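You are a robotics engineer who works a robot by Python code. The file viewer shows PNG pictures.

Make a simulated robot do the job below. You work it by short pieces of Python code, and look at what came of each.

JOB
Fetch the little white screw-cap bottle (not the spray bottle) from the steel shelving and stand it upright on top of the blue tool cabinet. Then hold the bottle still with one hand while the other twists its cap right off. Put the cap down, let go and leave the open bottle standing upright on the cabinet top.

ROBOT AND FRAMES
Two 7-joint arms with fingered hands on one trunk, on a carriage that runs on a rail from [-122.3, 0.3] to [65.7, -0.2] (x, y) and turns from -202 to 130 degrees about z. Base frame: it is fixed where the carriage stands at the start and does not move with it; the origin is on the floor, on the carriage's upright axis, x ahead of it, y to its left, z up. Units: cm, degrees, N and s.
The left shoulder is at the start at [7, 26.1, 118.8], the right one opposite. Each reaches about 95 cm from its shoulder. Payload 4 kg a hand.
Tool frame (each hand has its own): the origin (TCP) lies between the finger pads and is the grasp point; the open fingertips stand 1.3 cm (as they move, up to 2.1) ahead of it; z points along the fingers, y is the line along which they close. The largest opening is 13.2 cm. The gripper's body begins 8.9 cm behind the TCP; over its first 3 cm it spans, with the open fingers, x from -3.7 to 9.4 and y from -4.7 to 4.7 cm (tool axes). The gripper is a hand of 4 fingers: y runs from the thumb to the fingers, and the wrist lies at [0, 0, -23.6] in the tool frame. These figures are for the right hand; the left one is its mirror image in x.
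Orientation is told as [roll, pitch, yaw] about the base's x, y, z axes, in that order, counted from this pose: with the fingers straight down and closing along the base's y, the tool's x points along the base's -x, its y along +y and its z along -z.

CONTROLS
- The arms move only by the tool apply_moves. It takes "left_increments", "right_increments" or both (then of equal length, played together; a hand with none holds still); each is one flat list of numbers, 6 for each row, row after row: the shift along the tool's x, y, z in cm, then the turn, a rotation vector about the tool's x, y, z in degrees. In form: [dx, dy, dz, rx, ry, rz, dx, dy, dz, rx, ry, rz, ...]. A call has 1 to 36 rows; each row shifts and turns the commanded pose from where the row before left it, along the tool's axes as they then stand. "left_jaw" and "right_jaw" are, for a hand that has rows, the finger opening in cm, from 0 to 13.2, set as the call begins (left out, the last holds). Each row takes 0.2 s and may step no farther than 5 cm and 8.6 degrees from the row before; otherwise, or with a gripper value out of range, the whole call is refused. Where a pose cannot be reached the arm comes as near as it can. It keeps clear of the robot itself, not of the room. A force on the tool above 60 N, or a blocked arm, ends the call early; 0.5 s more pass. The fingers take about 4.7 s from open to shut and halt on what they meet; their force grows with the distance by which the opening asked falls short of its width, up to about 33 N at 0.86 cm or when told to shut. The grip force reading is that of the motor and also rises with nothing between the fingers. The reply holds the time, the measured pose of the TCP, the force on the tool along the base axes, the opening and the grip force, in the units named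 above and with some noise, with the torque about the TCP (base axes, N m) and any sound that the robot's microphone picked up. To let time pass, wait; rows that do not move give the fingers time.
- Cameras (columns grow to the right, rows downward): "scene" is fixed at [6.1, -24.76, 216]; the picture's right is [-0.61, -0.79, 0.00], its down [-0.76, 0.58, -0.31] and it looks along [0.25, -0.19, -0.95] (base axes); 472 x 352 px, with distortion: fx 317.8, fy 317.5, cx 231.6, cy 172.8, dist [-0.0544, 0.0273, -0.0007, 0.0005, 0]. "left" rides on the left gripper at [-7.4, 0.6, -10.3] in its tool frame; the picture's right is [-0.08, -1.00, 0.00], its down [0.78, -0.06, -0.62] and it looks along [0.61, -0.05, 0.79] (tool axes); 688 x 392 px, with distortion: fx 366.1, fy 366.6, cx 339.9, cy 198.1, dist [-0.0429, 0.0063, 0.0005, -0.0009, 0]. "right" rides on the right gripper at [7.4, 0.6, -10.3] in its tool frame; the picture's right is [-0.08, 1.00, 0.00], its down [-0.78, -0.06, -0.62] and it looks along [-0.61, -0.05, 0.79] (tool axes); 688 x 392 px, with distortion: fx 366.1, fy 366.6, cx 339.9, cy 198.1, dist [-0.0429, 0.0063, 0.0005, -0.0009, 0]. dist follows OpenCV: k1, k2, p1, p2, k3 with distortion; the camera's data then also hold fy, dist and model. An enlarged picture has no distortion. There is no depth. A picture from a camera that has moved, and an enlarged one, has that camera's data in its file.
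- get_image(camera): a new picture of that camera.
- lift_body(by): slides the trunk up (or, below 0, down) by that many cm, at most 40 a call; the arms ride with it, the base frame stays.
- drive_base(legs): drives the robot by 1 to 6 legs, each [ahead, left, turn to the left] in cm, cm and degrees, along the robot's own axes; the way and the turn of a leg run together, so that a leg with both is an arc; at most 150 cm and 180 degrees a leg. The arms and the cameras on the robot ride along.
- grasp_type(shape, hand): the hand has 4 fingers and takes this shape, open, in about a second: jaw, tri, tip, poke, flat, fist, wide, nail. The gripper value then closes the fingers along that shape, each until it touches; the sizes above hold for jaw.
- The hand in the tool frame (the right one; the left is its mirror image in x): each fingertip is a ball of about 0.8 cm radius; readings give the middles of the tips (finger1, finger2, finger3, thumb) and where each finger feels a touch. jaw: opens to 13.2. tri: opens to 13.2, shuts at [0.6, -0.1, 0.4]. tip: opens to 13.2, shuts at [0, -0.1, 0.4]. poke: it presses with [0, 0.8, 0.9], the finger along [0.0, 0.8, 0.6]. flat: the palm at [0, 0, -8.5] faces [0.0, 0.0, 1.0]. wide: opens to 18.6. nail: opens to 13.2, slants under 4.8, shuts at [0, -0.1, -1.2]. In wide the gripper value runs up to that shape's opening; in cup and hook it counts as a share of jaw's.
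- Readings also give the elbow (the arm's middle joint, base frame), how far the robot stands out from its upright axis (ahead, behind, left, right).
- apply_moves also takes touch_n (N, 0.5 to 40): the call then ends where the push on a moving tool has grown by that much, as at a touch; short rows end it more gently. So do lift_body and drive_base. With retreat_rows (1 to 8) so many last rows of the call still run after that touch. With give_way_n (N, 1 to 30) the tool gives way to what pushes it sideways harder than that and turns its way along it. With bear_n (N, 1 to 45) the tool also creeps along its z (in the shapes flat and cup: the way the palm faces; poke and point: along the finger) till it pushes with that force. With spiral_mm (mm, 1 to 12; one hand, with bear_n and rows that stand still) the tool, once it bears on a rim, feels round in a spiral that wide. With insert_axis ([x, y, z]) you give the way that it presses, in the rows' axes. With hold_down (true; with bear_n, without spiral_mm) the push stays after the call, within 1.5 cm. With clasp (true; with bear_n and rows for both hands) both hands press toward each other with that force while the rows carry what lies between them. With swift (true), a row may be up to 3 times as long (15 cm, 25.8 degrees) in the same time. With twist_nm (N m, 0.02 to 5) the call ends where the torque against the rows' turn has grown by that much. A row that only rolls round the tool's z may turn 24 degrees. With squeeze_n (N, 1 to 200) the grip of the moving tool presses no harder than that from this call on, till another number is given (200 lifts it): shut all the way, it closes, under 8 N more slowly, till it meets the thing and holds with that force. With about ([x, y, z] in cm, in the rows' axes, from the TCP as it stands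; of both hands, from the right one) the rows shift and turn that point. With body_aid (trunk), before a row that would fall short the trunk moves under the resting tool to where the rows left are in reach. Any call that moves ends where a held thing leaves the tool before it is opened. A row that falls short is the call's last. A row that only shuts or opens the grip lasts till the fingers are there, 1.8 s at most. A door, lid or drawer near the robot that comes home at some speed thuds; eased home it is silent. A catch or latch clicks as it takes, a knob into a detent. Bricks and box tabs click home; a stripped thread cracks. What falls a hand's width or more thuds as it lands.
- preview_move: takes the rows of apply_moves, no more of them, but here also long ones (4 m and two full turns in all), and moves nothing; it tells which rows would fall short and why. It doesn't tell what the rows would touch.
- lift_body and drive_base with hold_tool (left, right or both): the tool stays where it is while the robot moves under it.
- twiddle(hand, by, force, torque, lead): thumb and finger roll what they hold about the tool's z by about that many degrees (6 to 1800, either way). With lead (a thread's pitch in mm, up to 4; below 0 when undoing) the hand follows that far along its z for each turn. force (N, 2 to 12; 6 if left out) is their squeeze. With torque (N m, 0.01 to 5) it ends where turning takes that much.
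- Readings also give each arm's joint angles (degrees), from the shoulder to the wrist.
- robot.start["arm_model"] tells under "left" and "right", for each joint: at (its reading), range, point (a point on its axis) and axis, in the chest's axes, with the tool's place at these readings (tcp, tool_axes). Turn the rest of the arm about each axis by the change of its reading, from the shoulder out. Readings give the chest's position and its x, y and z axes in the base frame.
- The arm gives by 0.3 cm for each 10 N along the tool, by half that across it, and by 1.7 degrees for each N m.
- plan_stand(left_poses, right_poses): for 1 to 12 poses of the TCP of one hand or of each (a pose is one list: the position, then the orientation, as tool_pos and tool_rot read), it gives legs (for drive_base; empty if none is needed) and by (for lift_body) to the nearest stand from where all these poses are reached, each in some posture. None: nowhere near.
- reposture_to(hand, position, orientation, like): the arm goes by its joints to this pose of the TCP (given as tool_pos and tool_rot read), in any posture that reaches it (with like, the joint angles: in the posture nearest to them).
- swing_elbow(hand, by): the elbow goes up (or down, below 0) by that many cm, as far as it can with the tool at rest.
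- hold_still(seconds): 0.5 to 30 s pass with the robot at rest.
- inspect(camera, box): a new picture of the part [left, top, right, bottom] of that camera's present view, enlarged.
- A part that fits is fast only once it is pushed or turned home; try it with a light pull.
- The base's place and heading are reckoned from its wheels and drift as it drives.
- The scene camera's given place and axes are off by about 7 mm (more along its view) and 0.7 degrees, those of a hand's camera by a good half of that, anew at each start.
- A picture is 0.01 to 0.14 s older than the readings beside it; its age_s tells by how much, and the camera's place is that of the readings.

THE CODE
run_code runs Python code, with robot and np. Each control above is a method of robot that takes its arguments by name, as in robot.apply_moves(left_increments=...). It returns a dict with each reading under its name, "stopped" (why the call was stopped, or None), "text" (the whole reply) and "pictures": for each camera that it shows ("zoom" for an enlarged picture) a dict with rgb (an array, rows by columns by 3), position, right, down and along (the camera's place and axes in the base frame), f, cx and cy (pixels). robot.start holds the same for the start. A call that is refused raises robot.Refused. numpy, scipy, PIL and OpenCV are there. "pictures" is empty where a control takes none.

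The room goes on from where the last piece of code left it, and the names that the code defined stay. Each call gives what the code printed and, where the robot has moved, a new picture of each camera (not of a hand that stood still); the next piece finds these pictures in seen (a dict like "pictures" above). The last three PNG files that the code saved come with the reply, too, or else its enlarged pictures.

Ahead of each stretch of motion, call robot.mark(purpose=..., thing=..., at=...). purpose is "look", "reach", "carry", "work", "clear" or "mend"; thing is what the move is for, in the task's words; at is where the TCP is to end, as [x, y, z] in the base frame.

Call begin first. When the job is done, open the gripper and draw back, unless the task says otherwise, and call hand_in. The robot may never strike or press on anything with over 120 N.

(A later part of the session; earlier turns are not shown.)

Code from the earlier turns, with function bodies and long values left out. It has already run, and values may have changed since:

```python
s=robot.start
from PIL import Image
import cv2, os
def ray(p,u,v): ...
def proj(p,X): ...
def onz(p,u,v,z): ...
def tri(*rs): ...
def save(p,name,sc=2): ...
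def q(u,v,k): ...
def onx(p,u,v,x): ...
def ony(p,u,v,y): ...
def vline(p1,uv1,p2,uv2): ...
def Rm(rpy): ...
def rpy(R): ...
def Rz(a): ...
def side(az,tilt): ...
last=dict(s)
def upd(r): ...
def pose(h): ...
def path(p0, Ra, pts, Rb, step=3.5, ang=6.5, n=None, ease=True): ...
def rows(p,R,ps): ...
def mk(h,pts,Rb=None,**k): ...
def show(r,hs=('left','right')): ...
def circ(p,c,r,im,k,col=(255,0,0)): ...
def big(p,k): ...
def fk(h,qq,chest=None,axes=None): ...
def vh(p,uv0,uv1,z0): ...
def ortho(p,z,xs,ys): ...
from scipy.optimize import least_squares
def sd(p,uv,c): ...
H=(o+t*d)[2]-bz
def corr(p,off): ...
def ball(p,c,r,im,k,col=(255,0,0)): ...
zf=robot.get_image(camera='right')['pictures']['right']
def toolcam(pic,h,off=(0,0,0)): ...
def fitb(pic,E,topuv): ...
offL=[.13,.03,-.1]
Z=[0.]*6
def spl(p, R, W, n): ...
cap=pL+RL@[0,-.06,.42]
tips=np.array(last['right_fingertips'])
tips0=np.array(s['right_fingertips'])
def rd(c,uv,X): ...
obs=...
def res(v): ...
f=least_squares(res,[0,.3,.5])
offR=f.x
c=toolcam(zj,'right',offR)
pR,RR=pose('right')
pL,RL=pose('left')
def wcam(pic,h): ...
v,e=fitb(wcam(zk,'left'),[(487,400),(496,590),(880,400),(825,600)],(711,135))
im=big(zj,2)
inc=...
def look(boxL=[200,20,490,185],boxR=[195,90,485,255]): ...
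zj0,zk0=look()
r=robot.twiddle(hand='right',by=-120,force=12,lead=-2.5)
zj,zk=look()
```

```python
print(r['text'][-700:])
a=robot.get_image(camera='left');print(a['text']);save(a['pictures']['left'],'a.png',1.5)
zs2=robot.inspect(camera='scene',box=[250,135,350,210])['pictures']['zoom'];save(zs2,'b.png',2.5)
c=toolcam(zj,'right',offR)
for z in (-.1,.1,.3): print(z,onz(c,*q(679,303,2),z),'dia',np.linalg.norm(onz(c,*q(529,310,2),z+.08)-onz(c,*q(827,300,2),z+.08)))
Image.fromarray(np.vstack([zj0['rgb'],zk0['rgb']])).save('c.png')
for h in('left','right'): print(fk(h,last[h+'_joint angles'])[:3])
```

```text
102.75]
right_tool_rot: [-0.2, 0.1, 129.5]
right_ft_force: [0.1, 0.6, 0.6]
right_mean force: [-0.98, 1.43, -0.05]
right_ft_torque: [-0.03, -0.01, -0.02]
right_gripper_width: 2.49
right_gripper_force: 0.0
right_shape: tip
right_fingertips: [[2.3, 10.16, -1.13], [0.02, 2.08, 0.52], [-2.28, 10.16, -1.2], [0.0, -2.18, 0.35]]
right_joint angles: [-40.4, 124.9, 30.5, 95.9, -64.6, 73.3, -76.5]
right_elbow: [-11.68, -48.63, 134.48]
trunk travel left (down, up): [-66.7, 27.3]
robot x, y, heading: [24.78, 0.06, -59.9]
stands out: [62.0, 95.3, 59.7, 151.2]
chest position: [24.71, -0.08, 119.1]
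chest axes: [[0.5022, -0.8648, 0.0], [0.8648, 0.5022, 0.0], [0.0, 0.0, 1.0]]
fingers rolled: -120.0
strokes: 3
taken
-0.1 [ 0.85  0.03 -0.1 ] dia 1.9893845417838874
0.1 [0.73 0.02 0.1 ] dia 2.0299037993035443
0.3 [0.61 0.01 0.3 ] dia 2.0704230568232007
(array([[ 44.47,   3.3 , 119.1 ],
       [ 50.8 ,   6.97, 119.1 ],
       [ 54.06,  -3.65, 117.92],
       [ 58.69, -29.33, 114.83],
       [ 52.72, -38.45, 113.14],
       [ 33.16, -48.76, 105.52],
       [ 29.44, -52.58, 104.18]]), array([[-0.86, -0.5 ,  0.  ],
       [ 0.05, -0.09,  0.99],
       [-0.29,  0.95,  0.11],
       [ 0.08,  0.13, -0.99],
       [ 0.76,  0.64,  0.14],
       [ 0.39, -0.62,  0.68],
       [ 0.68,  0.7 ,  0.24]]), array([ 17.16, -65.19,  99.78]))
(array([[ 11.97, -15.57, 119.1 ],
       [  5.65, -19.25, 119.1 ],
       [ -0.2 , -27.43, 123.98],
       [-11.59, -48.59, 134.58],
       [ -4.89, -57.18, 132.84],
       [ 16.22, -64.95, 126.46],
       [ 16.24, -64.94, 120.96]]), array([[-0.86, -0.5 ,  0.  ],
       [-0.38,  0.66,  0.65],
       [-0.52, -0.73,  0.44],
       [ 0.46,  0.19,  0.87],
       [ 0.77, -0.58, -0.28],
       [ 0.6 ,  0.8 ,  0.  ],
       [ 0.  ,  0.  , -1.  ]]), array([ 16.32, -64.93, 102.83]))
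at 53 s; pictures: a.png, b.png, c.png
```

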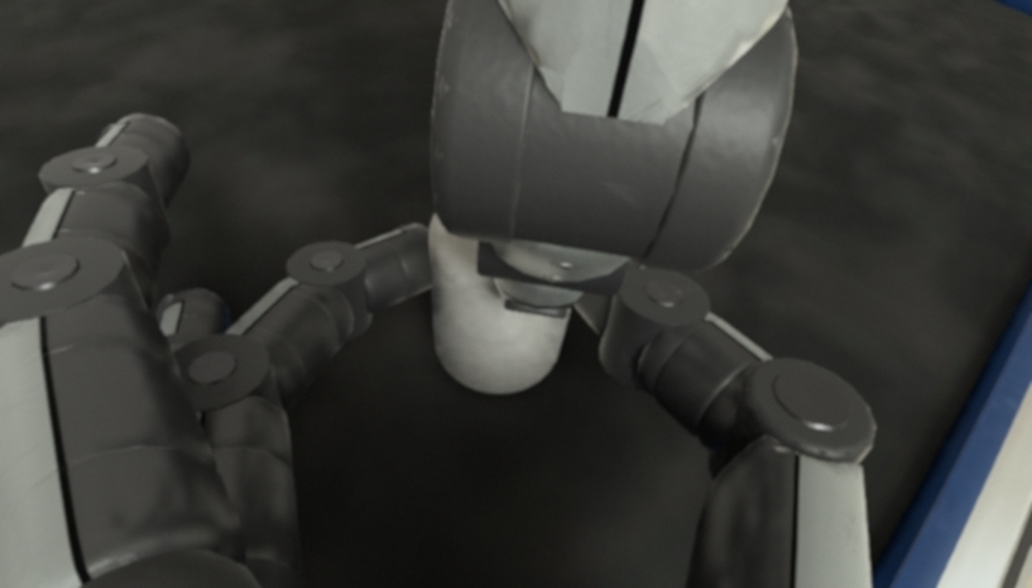

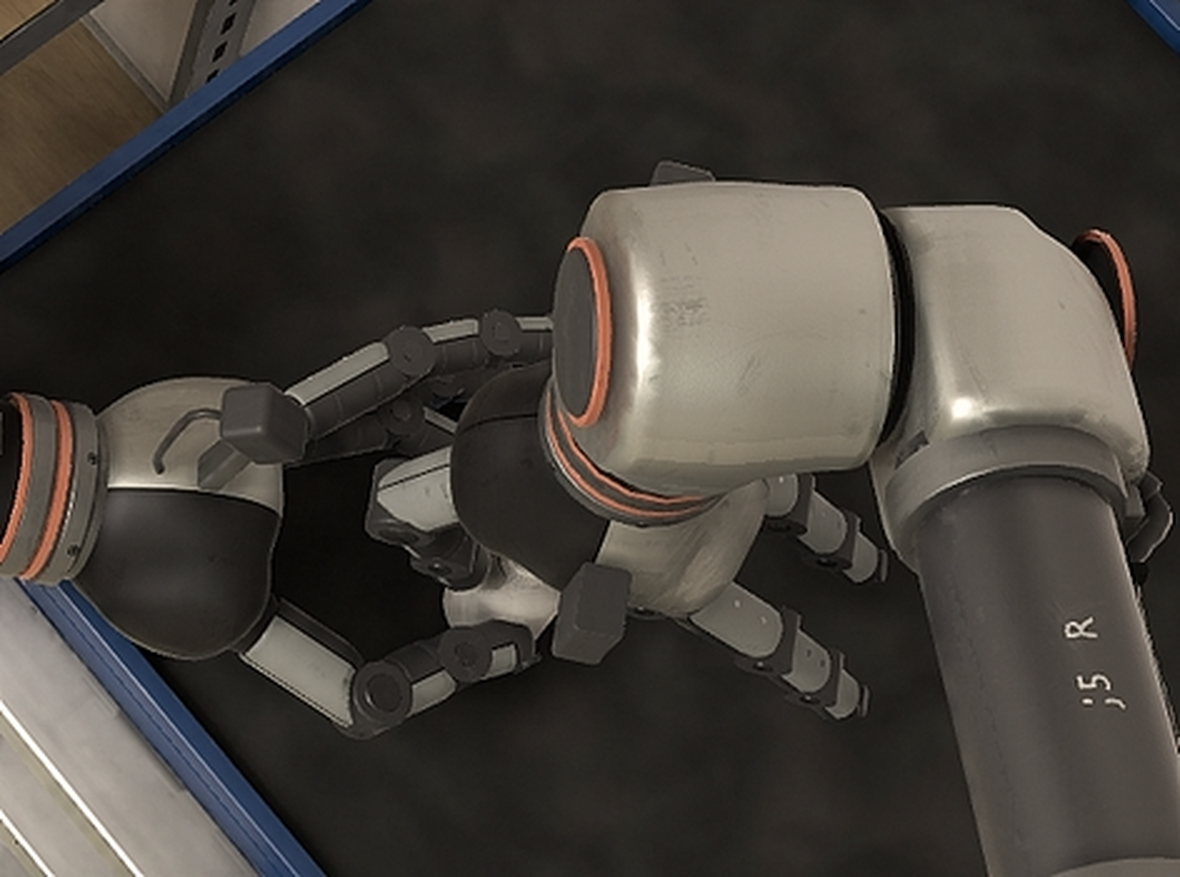

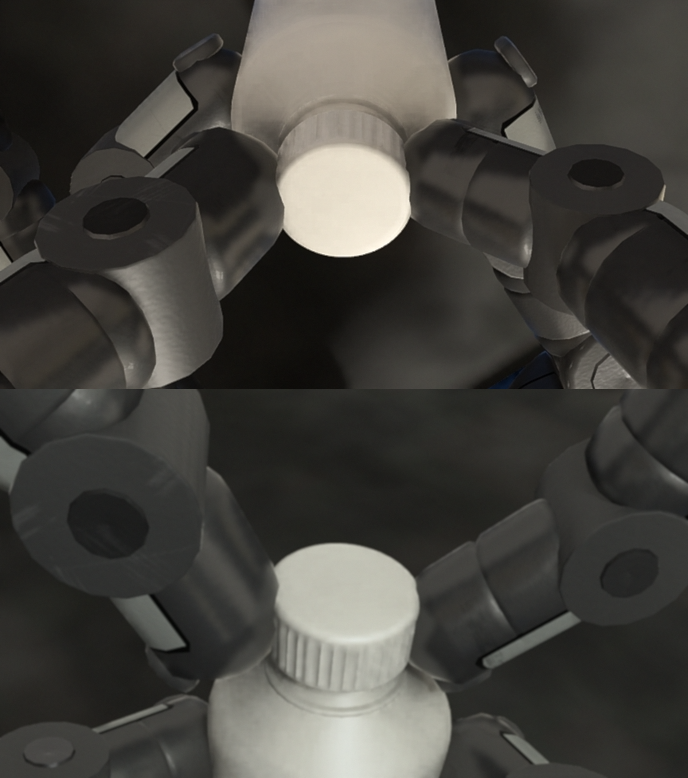

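```python
pR,RR=pose('right');pL,RL=pose('left')
c1=pR+RR@[.82,.03,0];c2=pL+RL@[-3.1,-.04,-.34];print(c1,c2)
ctr=np.array([(c1[0]*2+c2[0])/3,(c1[1]*2+c2[1])/3,102.9])
def roll(p0,Ra,p1,dyaw,n):
    y0=rpy(Ra)[2];ps=[]
    u=np.linspace(0,1,n+1)[1:];a=.2;v=1/(1-a);u=np.where(u<a,v*u*u/(2*a),np.where(u>1-a,1-v*(1-u)**2/(2*a),v*(u-a/2)))
    for x in u: ps.append((p0+(p1-p0)*x,Ra@Rz(-dyaw*x)))
    return rows(p0,Ra,ps)
robot.mark(purpose='work',thing='cap of the little white bottle',at=list(ctr))
inc=roll(pR,RR,ctr,-16,2)+roll(ctr,RR,ctr,-96,6)
print(np.array(inc).reshape(-1,6))
r=robot.apply_moves(right_increments=inc,right_jaw=3.0);show(r)
zj,zk=look()
```

```text
[ 16.83 -65.61 102.75] [ 16.83 -65.43 102.74]
[[ 0.39 -0.   -0.07  0.   -0.    8.  ]
 [ 0.38 -0.06 -0.07  0.   -0.    8.  ]
 [ 0.    0.    0.    0.   -0.    8.33]
 [ 0.    0.    0.    0.    0.   19.67]
 [ 0.    0.    0.   -0.   -0.   20.  ]
 [ 0.    0.    0.    0.   -0.   20.  ]
 [ 0.    0.    0.    0.   -0.   19.67]
 [ 0.    0.    0.   -0.    0.    8.33]]
t 54.6 stopped None
left {'tool_pos': [17.14, -65.16, 99.65], 'tool_rot': [-0.8, -76.0, -133.4], 'ft_force': [0.5, -0.3, -0.3], 'ft_torque': [0.02, -0.03, -0.02], 'gripper_width': 2.89, 'gripper_force': 28.1, 'shape': 'tip', 'fingertips': [[-2.3, 7.74, 0.29], [-0.01, 2.18, 0.54], [2.3, 7.93, 0.46], [0.03, -2.23, 0.35]], 'touch': [None, [-0.02, 1.71, 0.49], None, [-0.02, -1.79, 0.34]], 'joint angles': [83.8, -13.0, -97.8, 66.4, -136.3, 8.0, -45.4], 'elbow': [58.73, -29.28, 114.83]}
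right {'tool_pos': [16.94, -65.48, 102.8], 'tool_rot': [-0.2, -0.2, 17.6], 'ft_force': [0.0, 0.8, 0.0], 'ft_torque': [0.01, -0.02, 0.0], 'gripper_width': 2.95, 'gripper_force': 0.1, 'shape': 'tip', 'fingertips': [[2.32, 10.25, -1.22], [0.01, 2.33, 0.53], [-2.28, 10.16, -1.2], [0.03, -2.56, 0.43]], 'joint angles': [-33.5, 135.5, 13.6, 95.8, -51.5, 62.7, 27.9], 'elbow': [-7.62, -47.09, 139.85]}
{"right joints allow a turn about the tool's z of": [150.0, -210.0], 'trunk travel left (down, up)': [-66.7, 27.3], 'robot x, y, heading': [24.78, 0.06, -59.9], 'chest position': [24.7, -0.08, 119.09]}
at 55 s; pictures: scene, right, a.png, b.png
```

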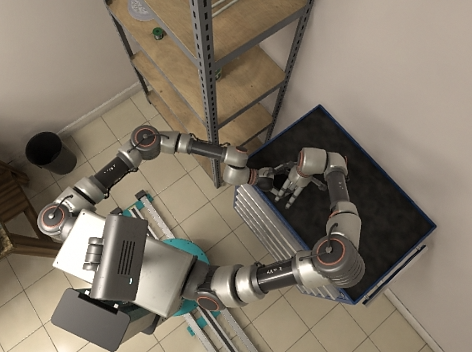

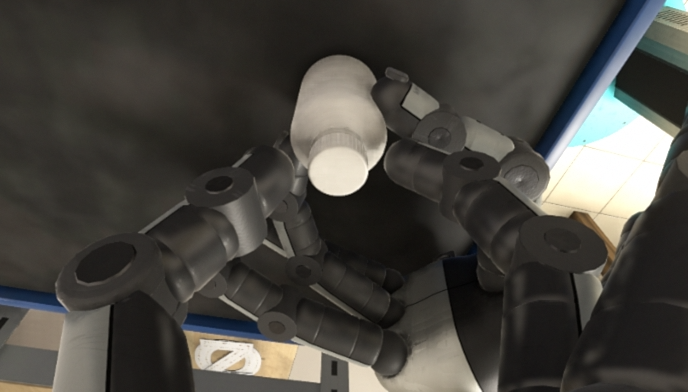

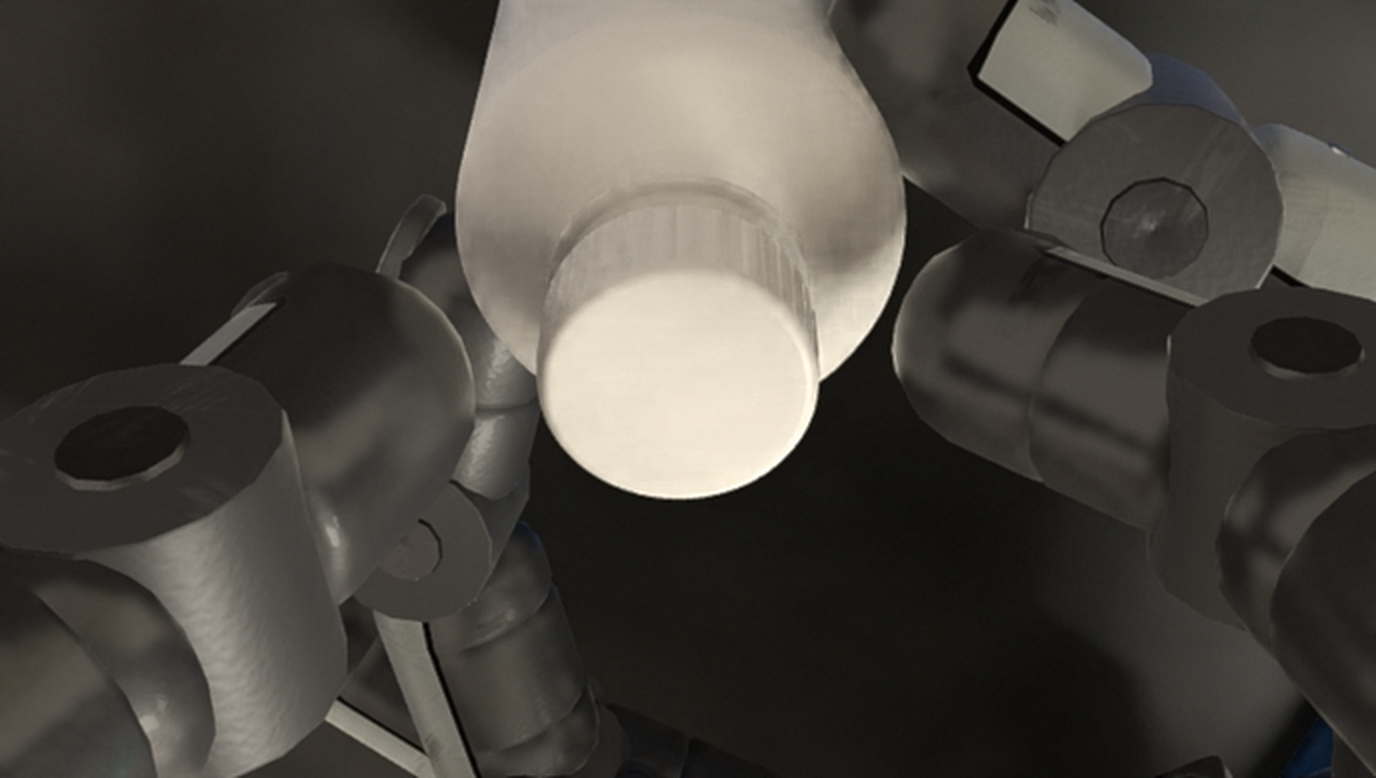

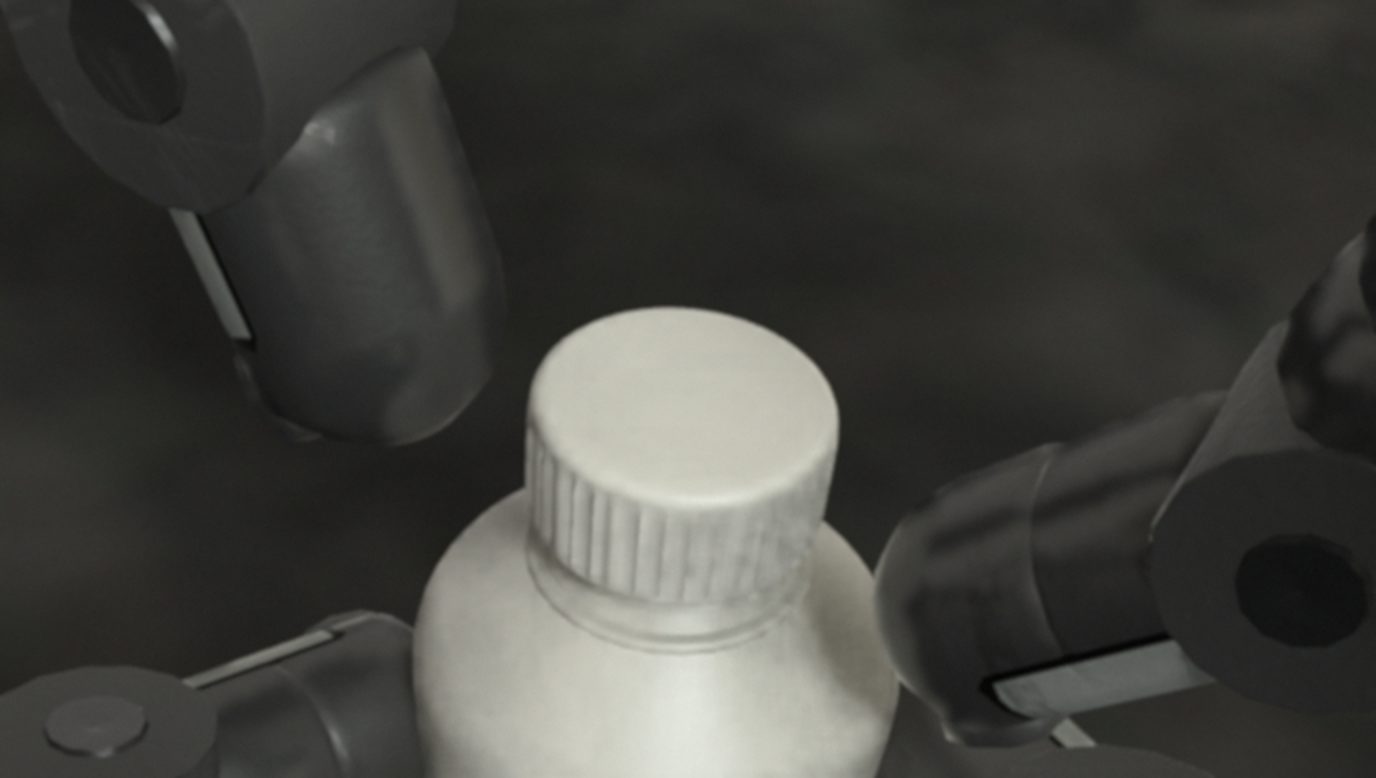

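```python
zk1=zk
X,e=tri(ray(wcam(zk,'left'),*q(683,402,2)),ray(wcam(zj,'right'),*q(678,383,2)));pR,RR=pose('right');print(X,e,RR.T@(X-pR))
r=robot.apply_moves(right_increments=[.11,0,-.03,0,0,0]+Z*2,right_jaw=0,squeeze_n=33);show(r)
zj1,zk1=look()
inc=[]
for a_ in (4,8,9,9): inc+=[0,0,-a_/360*.25,0,0,-a_]
r=robot.apply_moves(right_increments=inc,twist_nm=1.2);show(r)
zj,zk=look()
Image.fromarray(np.vstack([np.hstack([zj1['rgb'],zj['rgb']]),np.hstack([zk1['rgb'],zk['rgb']])])).save('c.png')
```

```text
[ 16.85 -65.52 102.7 ] [0.03362027733915175, 0.033620277339145854] [ 0.1  -0.01  0.1 ]
t 55.7 stopped None
left {'tool_pos': [17.19, -65.08, 99.75], 'tool_rot': [-0.8, -76.0, -133.4], 'ft_force': [0.3, 0.5, 1.5], 'mean force': [0.12, 0.44, 0.02], 'ft_torque': [-0.01, 0.0, -0.02], 'gripper_width': 2.88, 'gripper_force': 27.7, 'shape': 'tip', 'fingertips': [[-2.3, 7.74, 0.29], [-0.01, 2.18, 0.54], [2.3, 7.93, 0.46], [0.03, -2.23, 0.35]], 'touch': [None, [0.01, 1.71, 0.54], None, [-0.01, -1.72, 0.29]], 'joint angles': [83.8, -13.0, -97.8, 66.4, -136.3, 8.0, -45.4], 'elbow': [58.73, -29.28, 114.83]}
right {'tool_pos': [16.65, -65.56, 102.73], 'tool_rot': [-0.1, -0.3, 17.8], 'ft_force': [-0.3, -0.7, 0.0], 'mean force': [-0.11, 0.08, 0.01], 'ft_torque': [0.0, -0.01, 0.0], 'gripper_width': 1.55, 'gripper_force': 32.3, 'shape': 'tip', 'fingertips': [[2.34, 9.97, -1.02], [0.04, 1.32, 0.39], [-2.32, 9.91, -0.95], [-0.01, -1.63, 0.24]], 'touch': [None, [-0.17, 0.86, 0.43], None, [-0.11, -1.05, 0.27]], 'joint angles': [-33.4, 135.3, 13.5, 95.8, -51.7, 62.7, 27.7], 'elbow': [-7.63, -47.09, 140.0]}
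{"right joints allow a turn about the tool's z of": [150.0, -210.0], 'trunk travel left (down, up)': [-66.7, 27.3], 'robot x, y, heading': [24.78, 0.06, -59.9], 'chest position': [24.7, -0.07, 119.09]}
t 57.0 stopped None
left {'tool_pos': [17.27, -65.01, 99.76], 'tool_rot': [-0.4, -76.1, -133.5], 'ft_force': [1.2, 3.7, 2.5], 'ft_torque': [-0.11, 0.05, 0.03], 'gripper_width': 2.91, 'gripper_force': 28.0, 'shape': 'tip', 'fingertips': [[-2.3, 7.74, 0.29], [-0.01, 2.18, 0.54], [2.3, 7.93, 0.46], [-0.02, -2.4, 0.22]], 'touch': [None, [0.03, 1.69, 0.51], None, [0.0, -1.62, 0.35]], 'joint angles': [83.4, -12.7, -97.3, 66.8, -136.7, 8.4, -45.7], 'elbow': [58.91, -29.37, 114.46]}
right {'tool_pos': [16.65, -65.56, 103.08], 'tool_rot': [-0.1, 0.0, 47.6], 'ft_force': [-1.8, -2.5, -0.3], 'ft_torque': [0.02, 0.02, -0.01], 'gripper_width': 1.38, 'gripper_force': 26.2, 'shape': 'tip', 'fingertips': [[2.34, 8.27, 0.19], [-0.04, 1.22, 0.41], [-2.33, 8.49, 0.19], [0.05, -1.51, 0.25]], 'touch': [None, [-0.34, 0.7, 0.35], None, [-0.28, -0.87, 0.36]], 'joint angles': [-35.3, 132.3, 18.4, 95.0, -55.5, 66.2, 0.0], 'elbow': [-8.71, -47.89, 138.44]}
{"right joints allow a turn about the tool's z of": [180.0, -180.0], 'trunk travel left (down, up)': [-66.7, 27.3], 'robot x, y, heading': [24.78, 0.06, -59.9], 'chest position': [24.71, -0.04, 119.1]}
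at 57 s; pictures: scene, right, a.png, b.png, c.png
```

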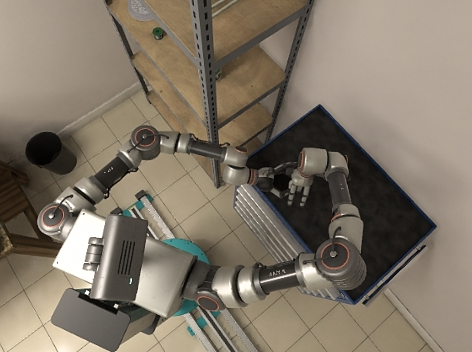

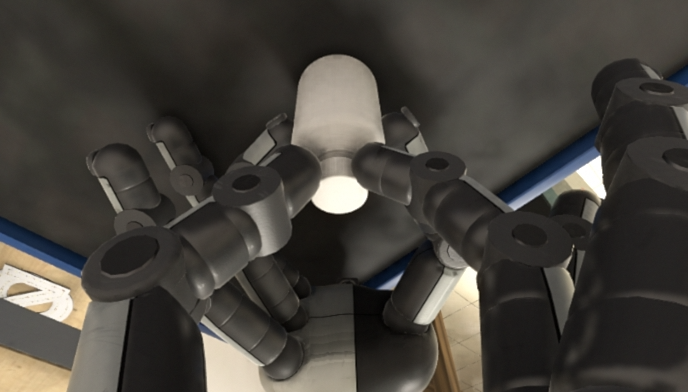

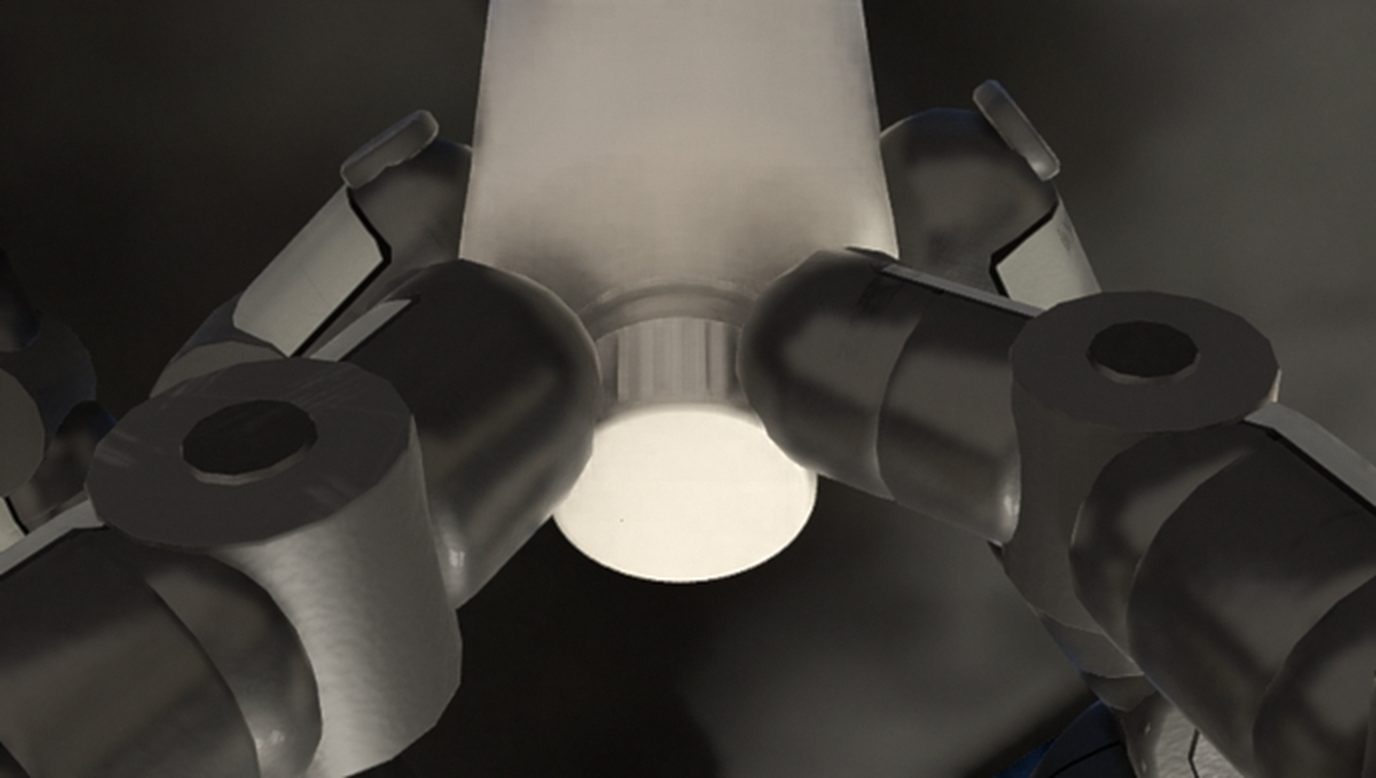

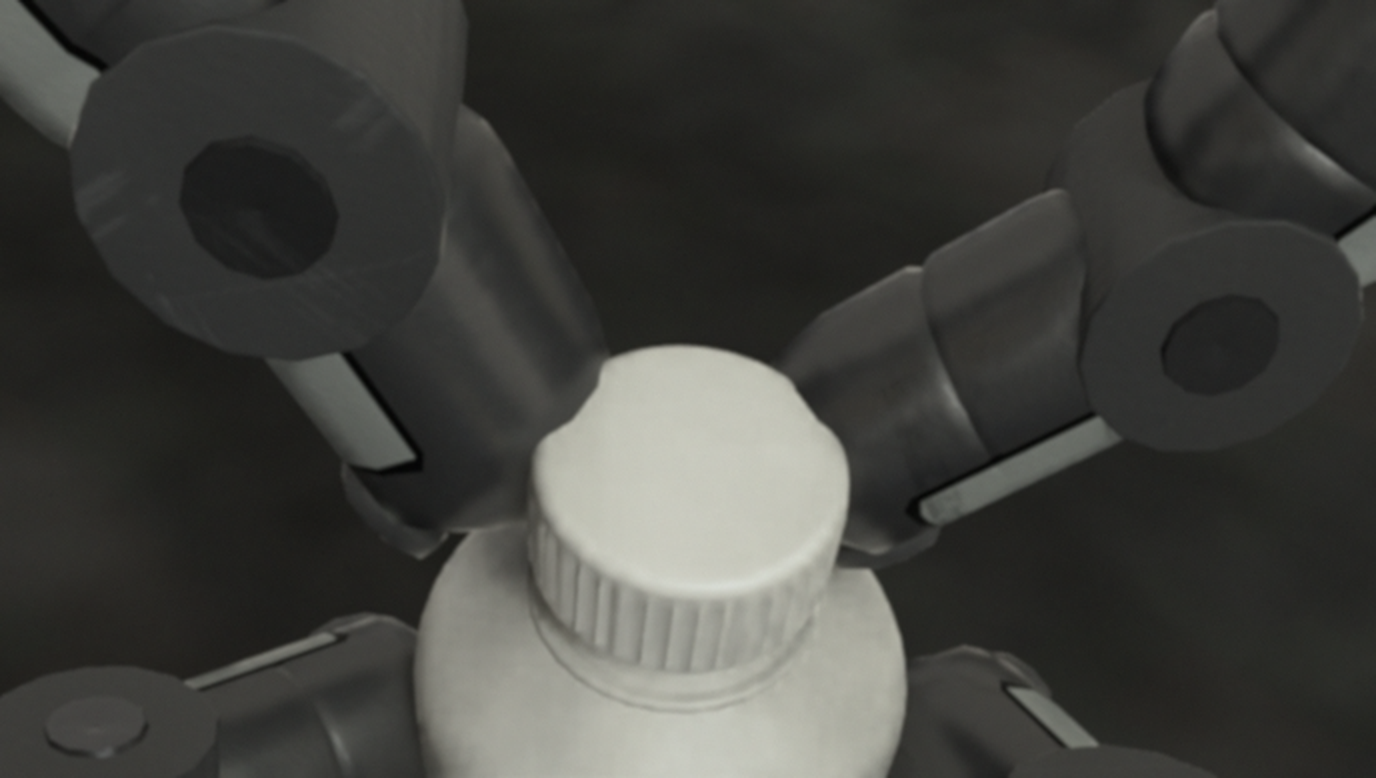

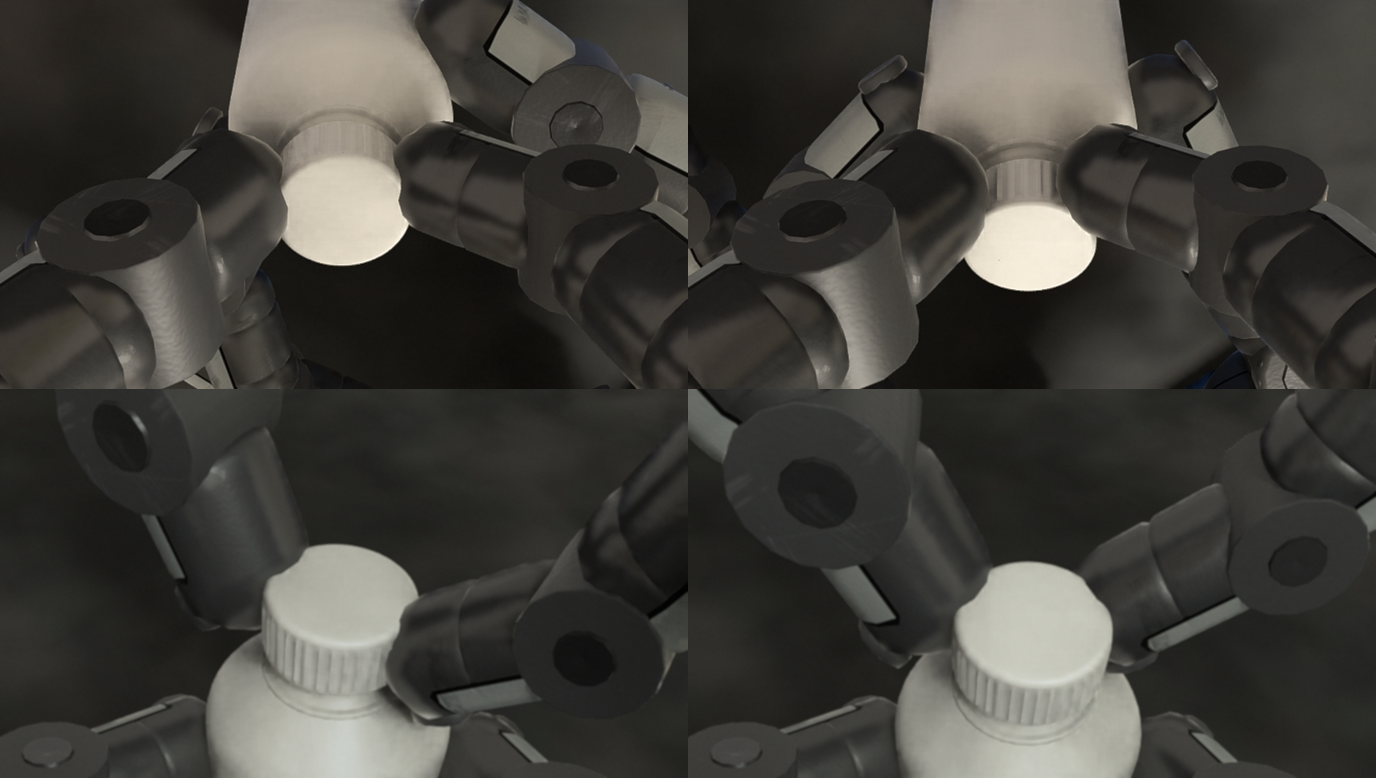

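```python
def enh(pic,c,w=90,k=3,g=14):
    u,v=int(c[0]/2),int(c[1]/2);a=pic['rgb'][max(v-w,0):v+w,u-w:u+w].astype(np.float32).mean(2)
    a=cv2.copyMakeBorder(a,0,2*w-a.shape[0],0,0,cv2.BORDER_REPLICATE)
    d=cv2.GaussianBlur(a,(0,0),1.2)-cv2.medianBlur(a.astype(np.uint8),21).astype(np.float32)
    return cv2.resize(np.clip(128+g*d,0,255).astype(np.uint8),None,fx=k,fy=k,interpolation=cv2.INTER_CUBIC)
top=np.hstack([enh(zj0,(690,390),g=25),enh(zj1,(688,410),g=25),enh(zj,(683,470),g=25)])
bot=np.hstack([enh(zk0,(692,460)),enh(zk1,(680,460)),enh(zk,(688,510))])
Image.fromarray(np.vstack([top,bot])).save('a.png')
a=robot.inspect(camera='left',box=[165,80,515,280])['pictures']['zoom'];save(a,'b.png',1.5)
```

```text
at 57 s; pictures: a.png, b.png
```

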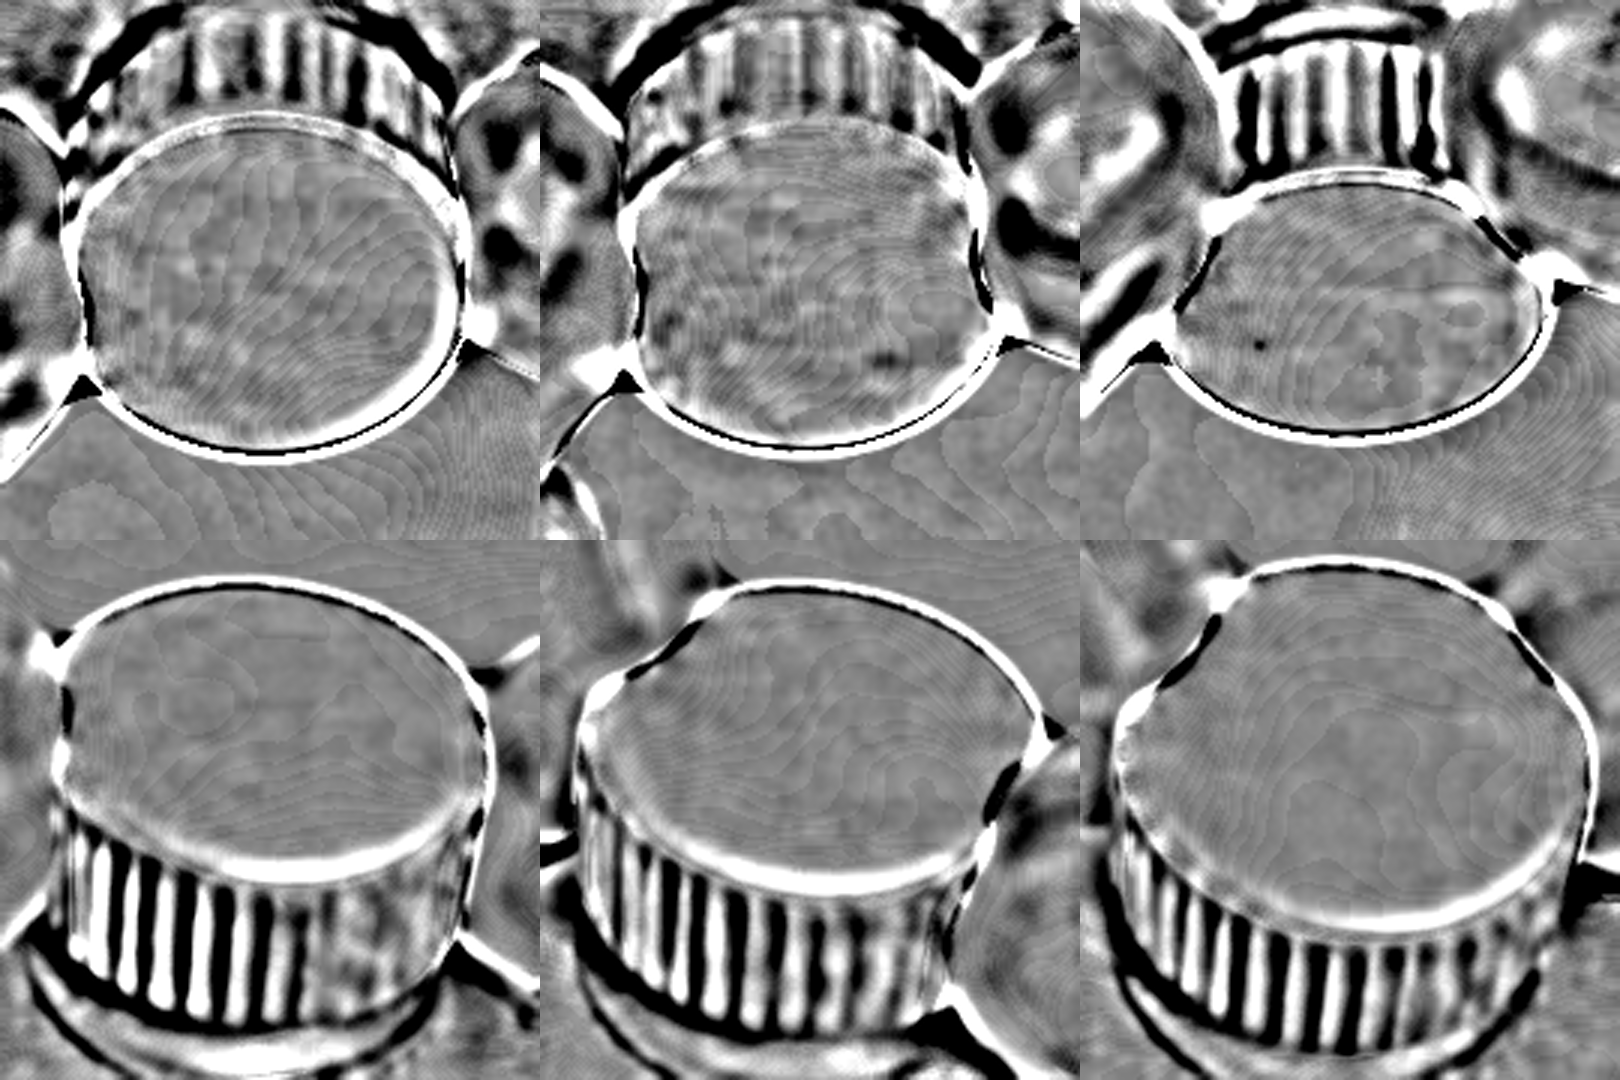

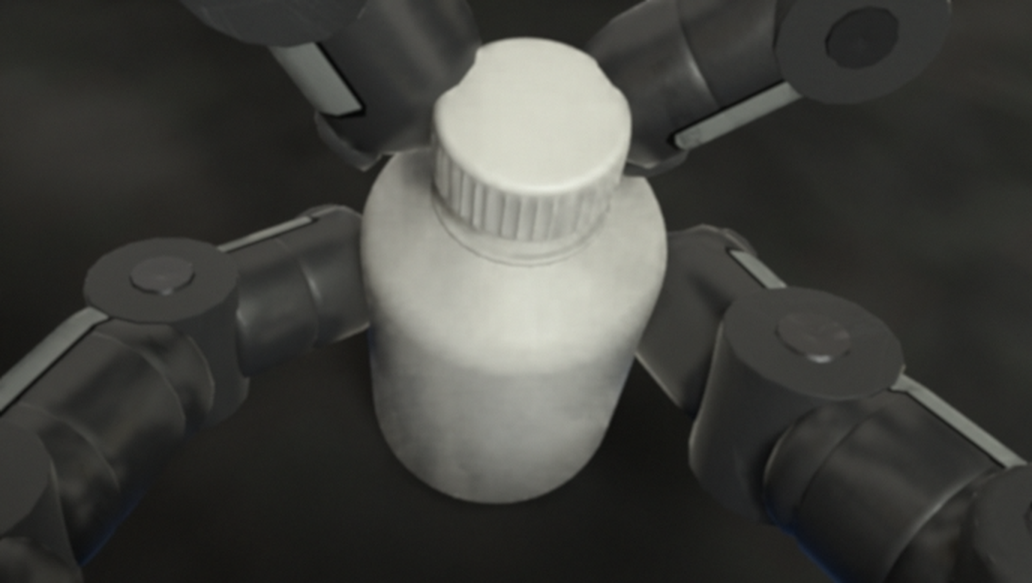

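```python
robot.mark(purpose='mend',thing='little white screw-cap bottle',at=[16.65,-65.56,103.0])
r=robot.apply_moves(right_increments=Z*3+sum([[0,0,0,0,0,-a_] for a_ in (10,18,18,9)],[]),right_jaw=3.6);show(r)
zj,zk=look(boxL=[165,70,515,270])
```

```text
t 59.4 stopped None
left {'tool_pos': [17.05, -65.14, 99.83], 'tool_rot': [-0.5, -76.1, -133.5], 'ft_force': [-0.8, -1.4, 2.0], 'ft_torque': [-0.07, 0.01, 0.01], 'gripper_width': 2.91, 'gripper_force': 27.7, 'shape': 'tip', 'fingertips': [[-2.3, 7.74, 0.29], [-0.01, 2.18, 0.54], [2.3, 7.93, 0.46], [-0.02, -2.4, 0.22]], 'touch': [None, [0.01, 1.66, 0.46], None, [0.01, -1.69, 0.33]], 'joint angles': [83.8, -13.0, -97.7, 66.4, -136.4, 8.0, -45.4], 'elbow': [58.56, -29.21, 114.83]}
right {'tool_pos': [16.79, -65.55, 103.06], 'tool_rot': [-0.3, 0.2, 102.9], 'ft_force': [0.1, -0.9, 0.2], 'ft_torque': [0.01, -0.01, -0.02], 'gripper_width': 3.59, 'gripper_force': 0.1, 'shape': 'tip', 'fingertips': [[2.26, 9.92, -1.01], [-0.02, 2.66, 0.46], [-2.32, 10.32, -1.19], [-0.04, -2.85, 0.44]], 'joint angles': [-39.1, 127.6, 27.1, 94.8, -61.7, 71.1, -51.5], 'elbow': [-10.64, -48.52, 135.75]}
{"right joints allow a turn about the tool's z of": [240.0, -120.0], 'trunk travel left (down, up)': [-66.7, 27.3], 'robot x, y, heading': [24.78, 0.06, -59.9], 'chest position': [24.69, -0.05, 119.1]}
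at 59 s; pictures: scene, right, a.png, b.png
```

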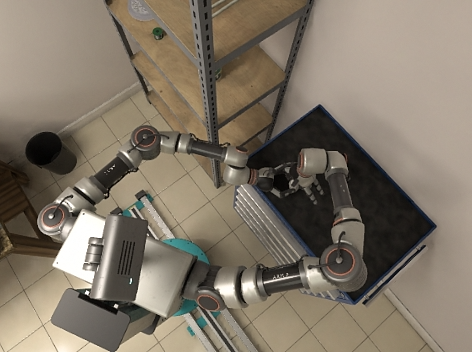

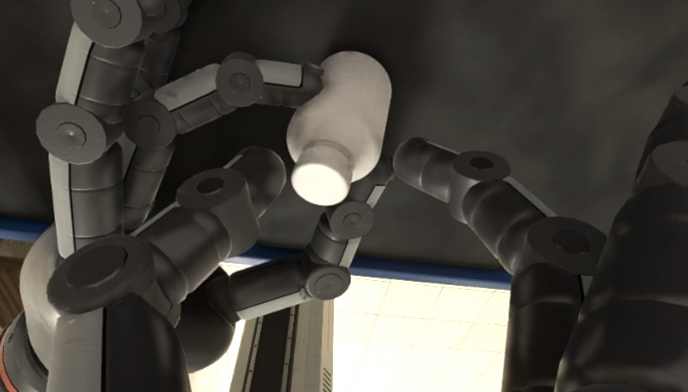

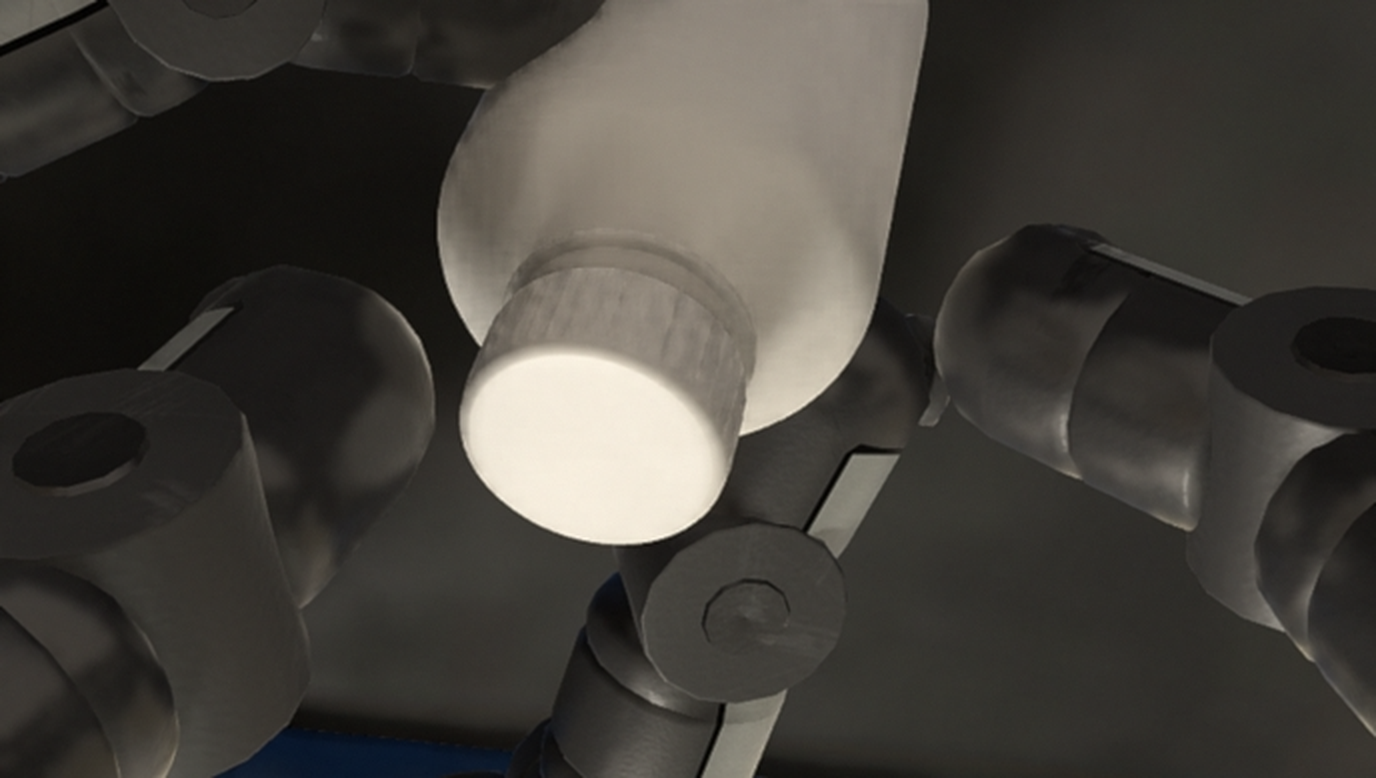

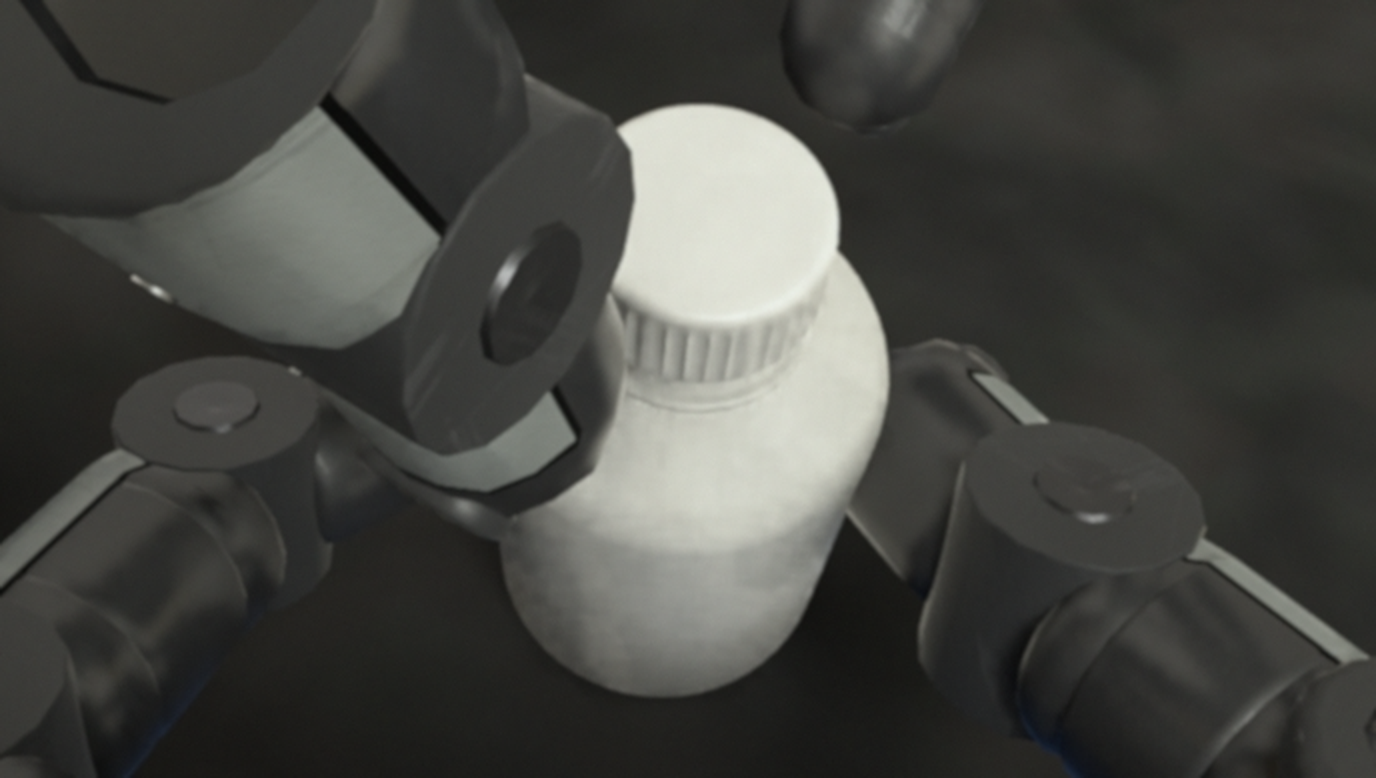

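```python
robot.mark(purpose='mend',thing='little white screw-cap bottle',at=[17.05,-65.14,99.8])
r=robot.apply_moves(left_increments=Z*3,left_jaw=3.9);show(r)
zj,zk=look(boxL=[165,55,515,255],boxR=[165,20,515,220])
```

```text
t 61.3 stopped None
left {'tool_pos': [17.18, -65.04, 99.63], 'tool_rot': [-0.6, -76.0, -133.5], 'ft_force': [0.4, 0.0, 0.2], 'mean force': [-0.08, -0.28, 0.88], 'ft_torque': [-0.02, -0.02, 0.0], 'gripper_width': 3.82, 'gripper_force': 0.0, 'shape': 'tip', 'fingertips': [[-2.34, 10.22, -1.2], [0.06, 2.74, 0.51], [2.32, 9.93, -0.86], [0.07, -2.89, 0.38]], 'joint angles': [83.8, -13.0, -97.8, 66.4, -136.3, 8.0, -45.4], 'elbow': [58.56, -29.21, 114.83]}
right {'tool_pos': [16.8, -65.57, 103.05], 'tool_rot': [-0.3, 0.3, 102.5], 'ft_force': [-0.7, 0.8, -0.4], 'mean force': [0.09, 0.12, -0.16], 'ft_torque': [0.01, 0.0, 0.02], 'gripper_width': 3.59, 'gripper_force': 0.0, 'shape': 'tip', 'fingertips': [[2.26, 9.92, -1.01], [-0.02, 2.66, 0.46], [-2.32, 10.32, -1.19], [-0.04, -2.85, 0.44]], 'joint angles': [-39.1, 127.6, 27.1, 94.8, -61.7, 71.1, -51.3], 'elbow': [-10.64, -48.52, 135.75]}
{"left joints allow a turn about the tool's z of": [160.0, -170.0], 'trunk travel left (down, up)': [-66.7, 27.3], 'robot x, y, heading': [24.78, 0.06, -59.9], 'chest position': [24.71, -0.07, 119.1]}
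at 61 s; pictures: scene, left, a.png, b.png
```

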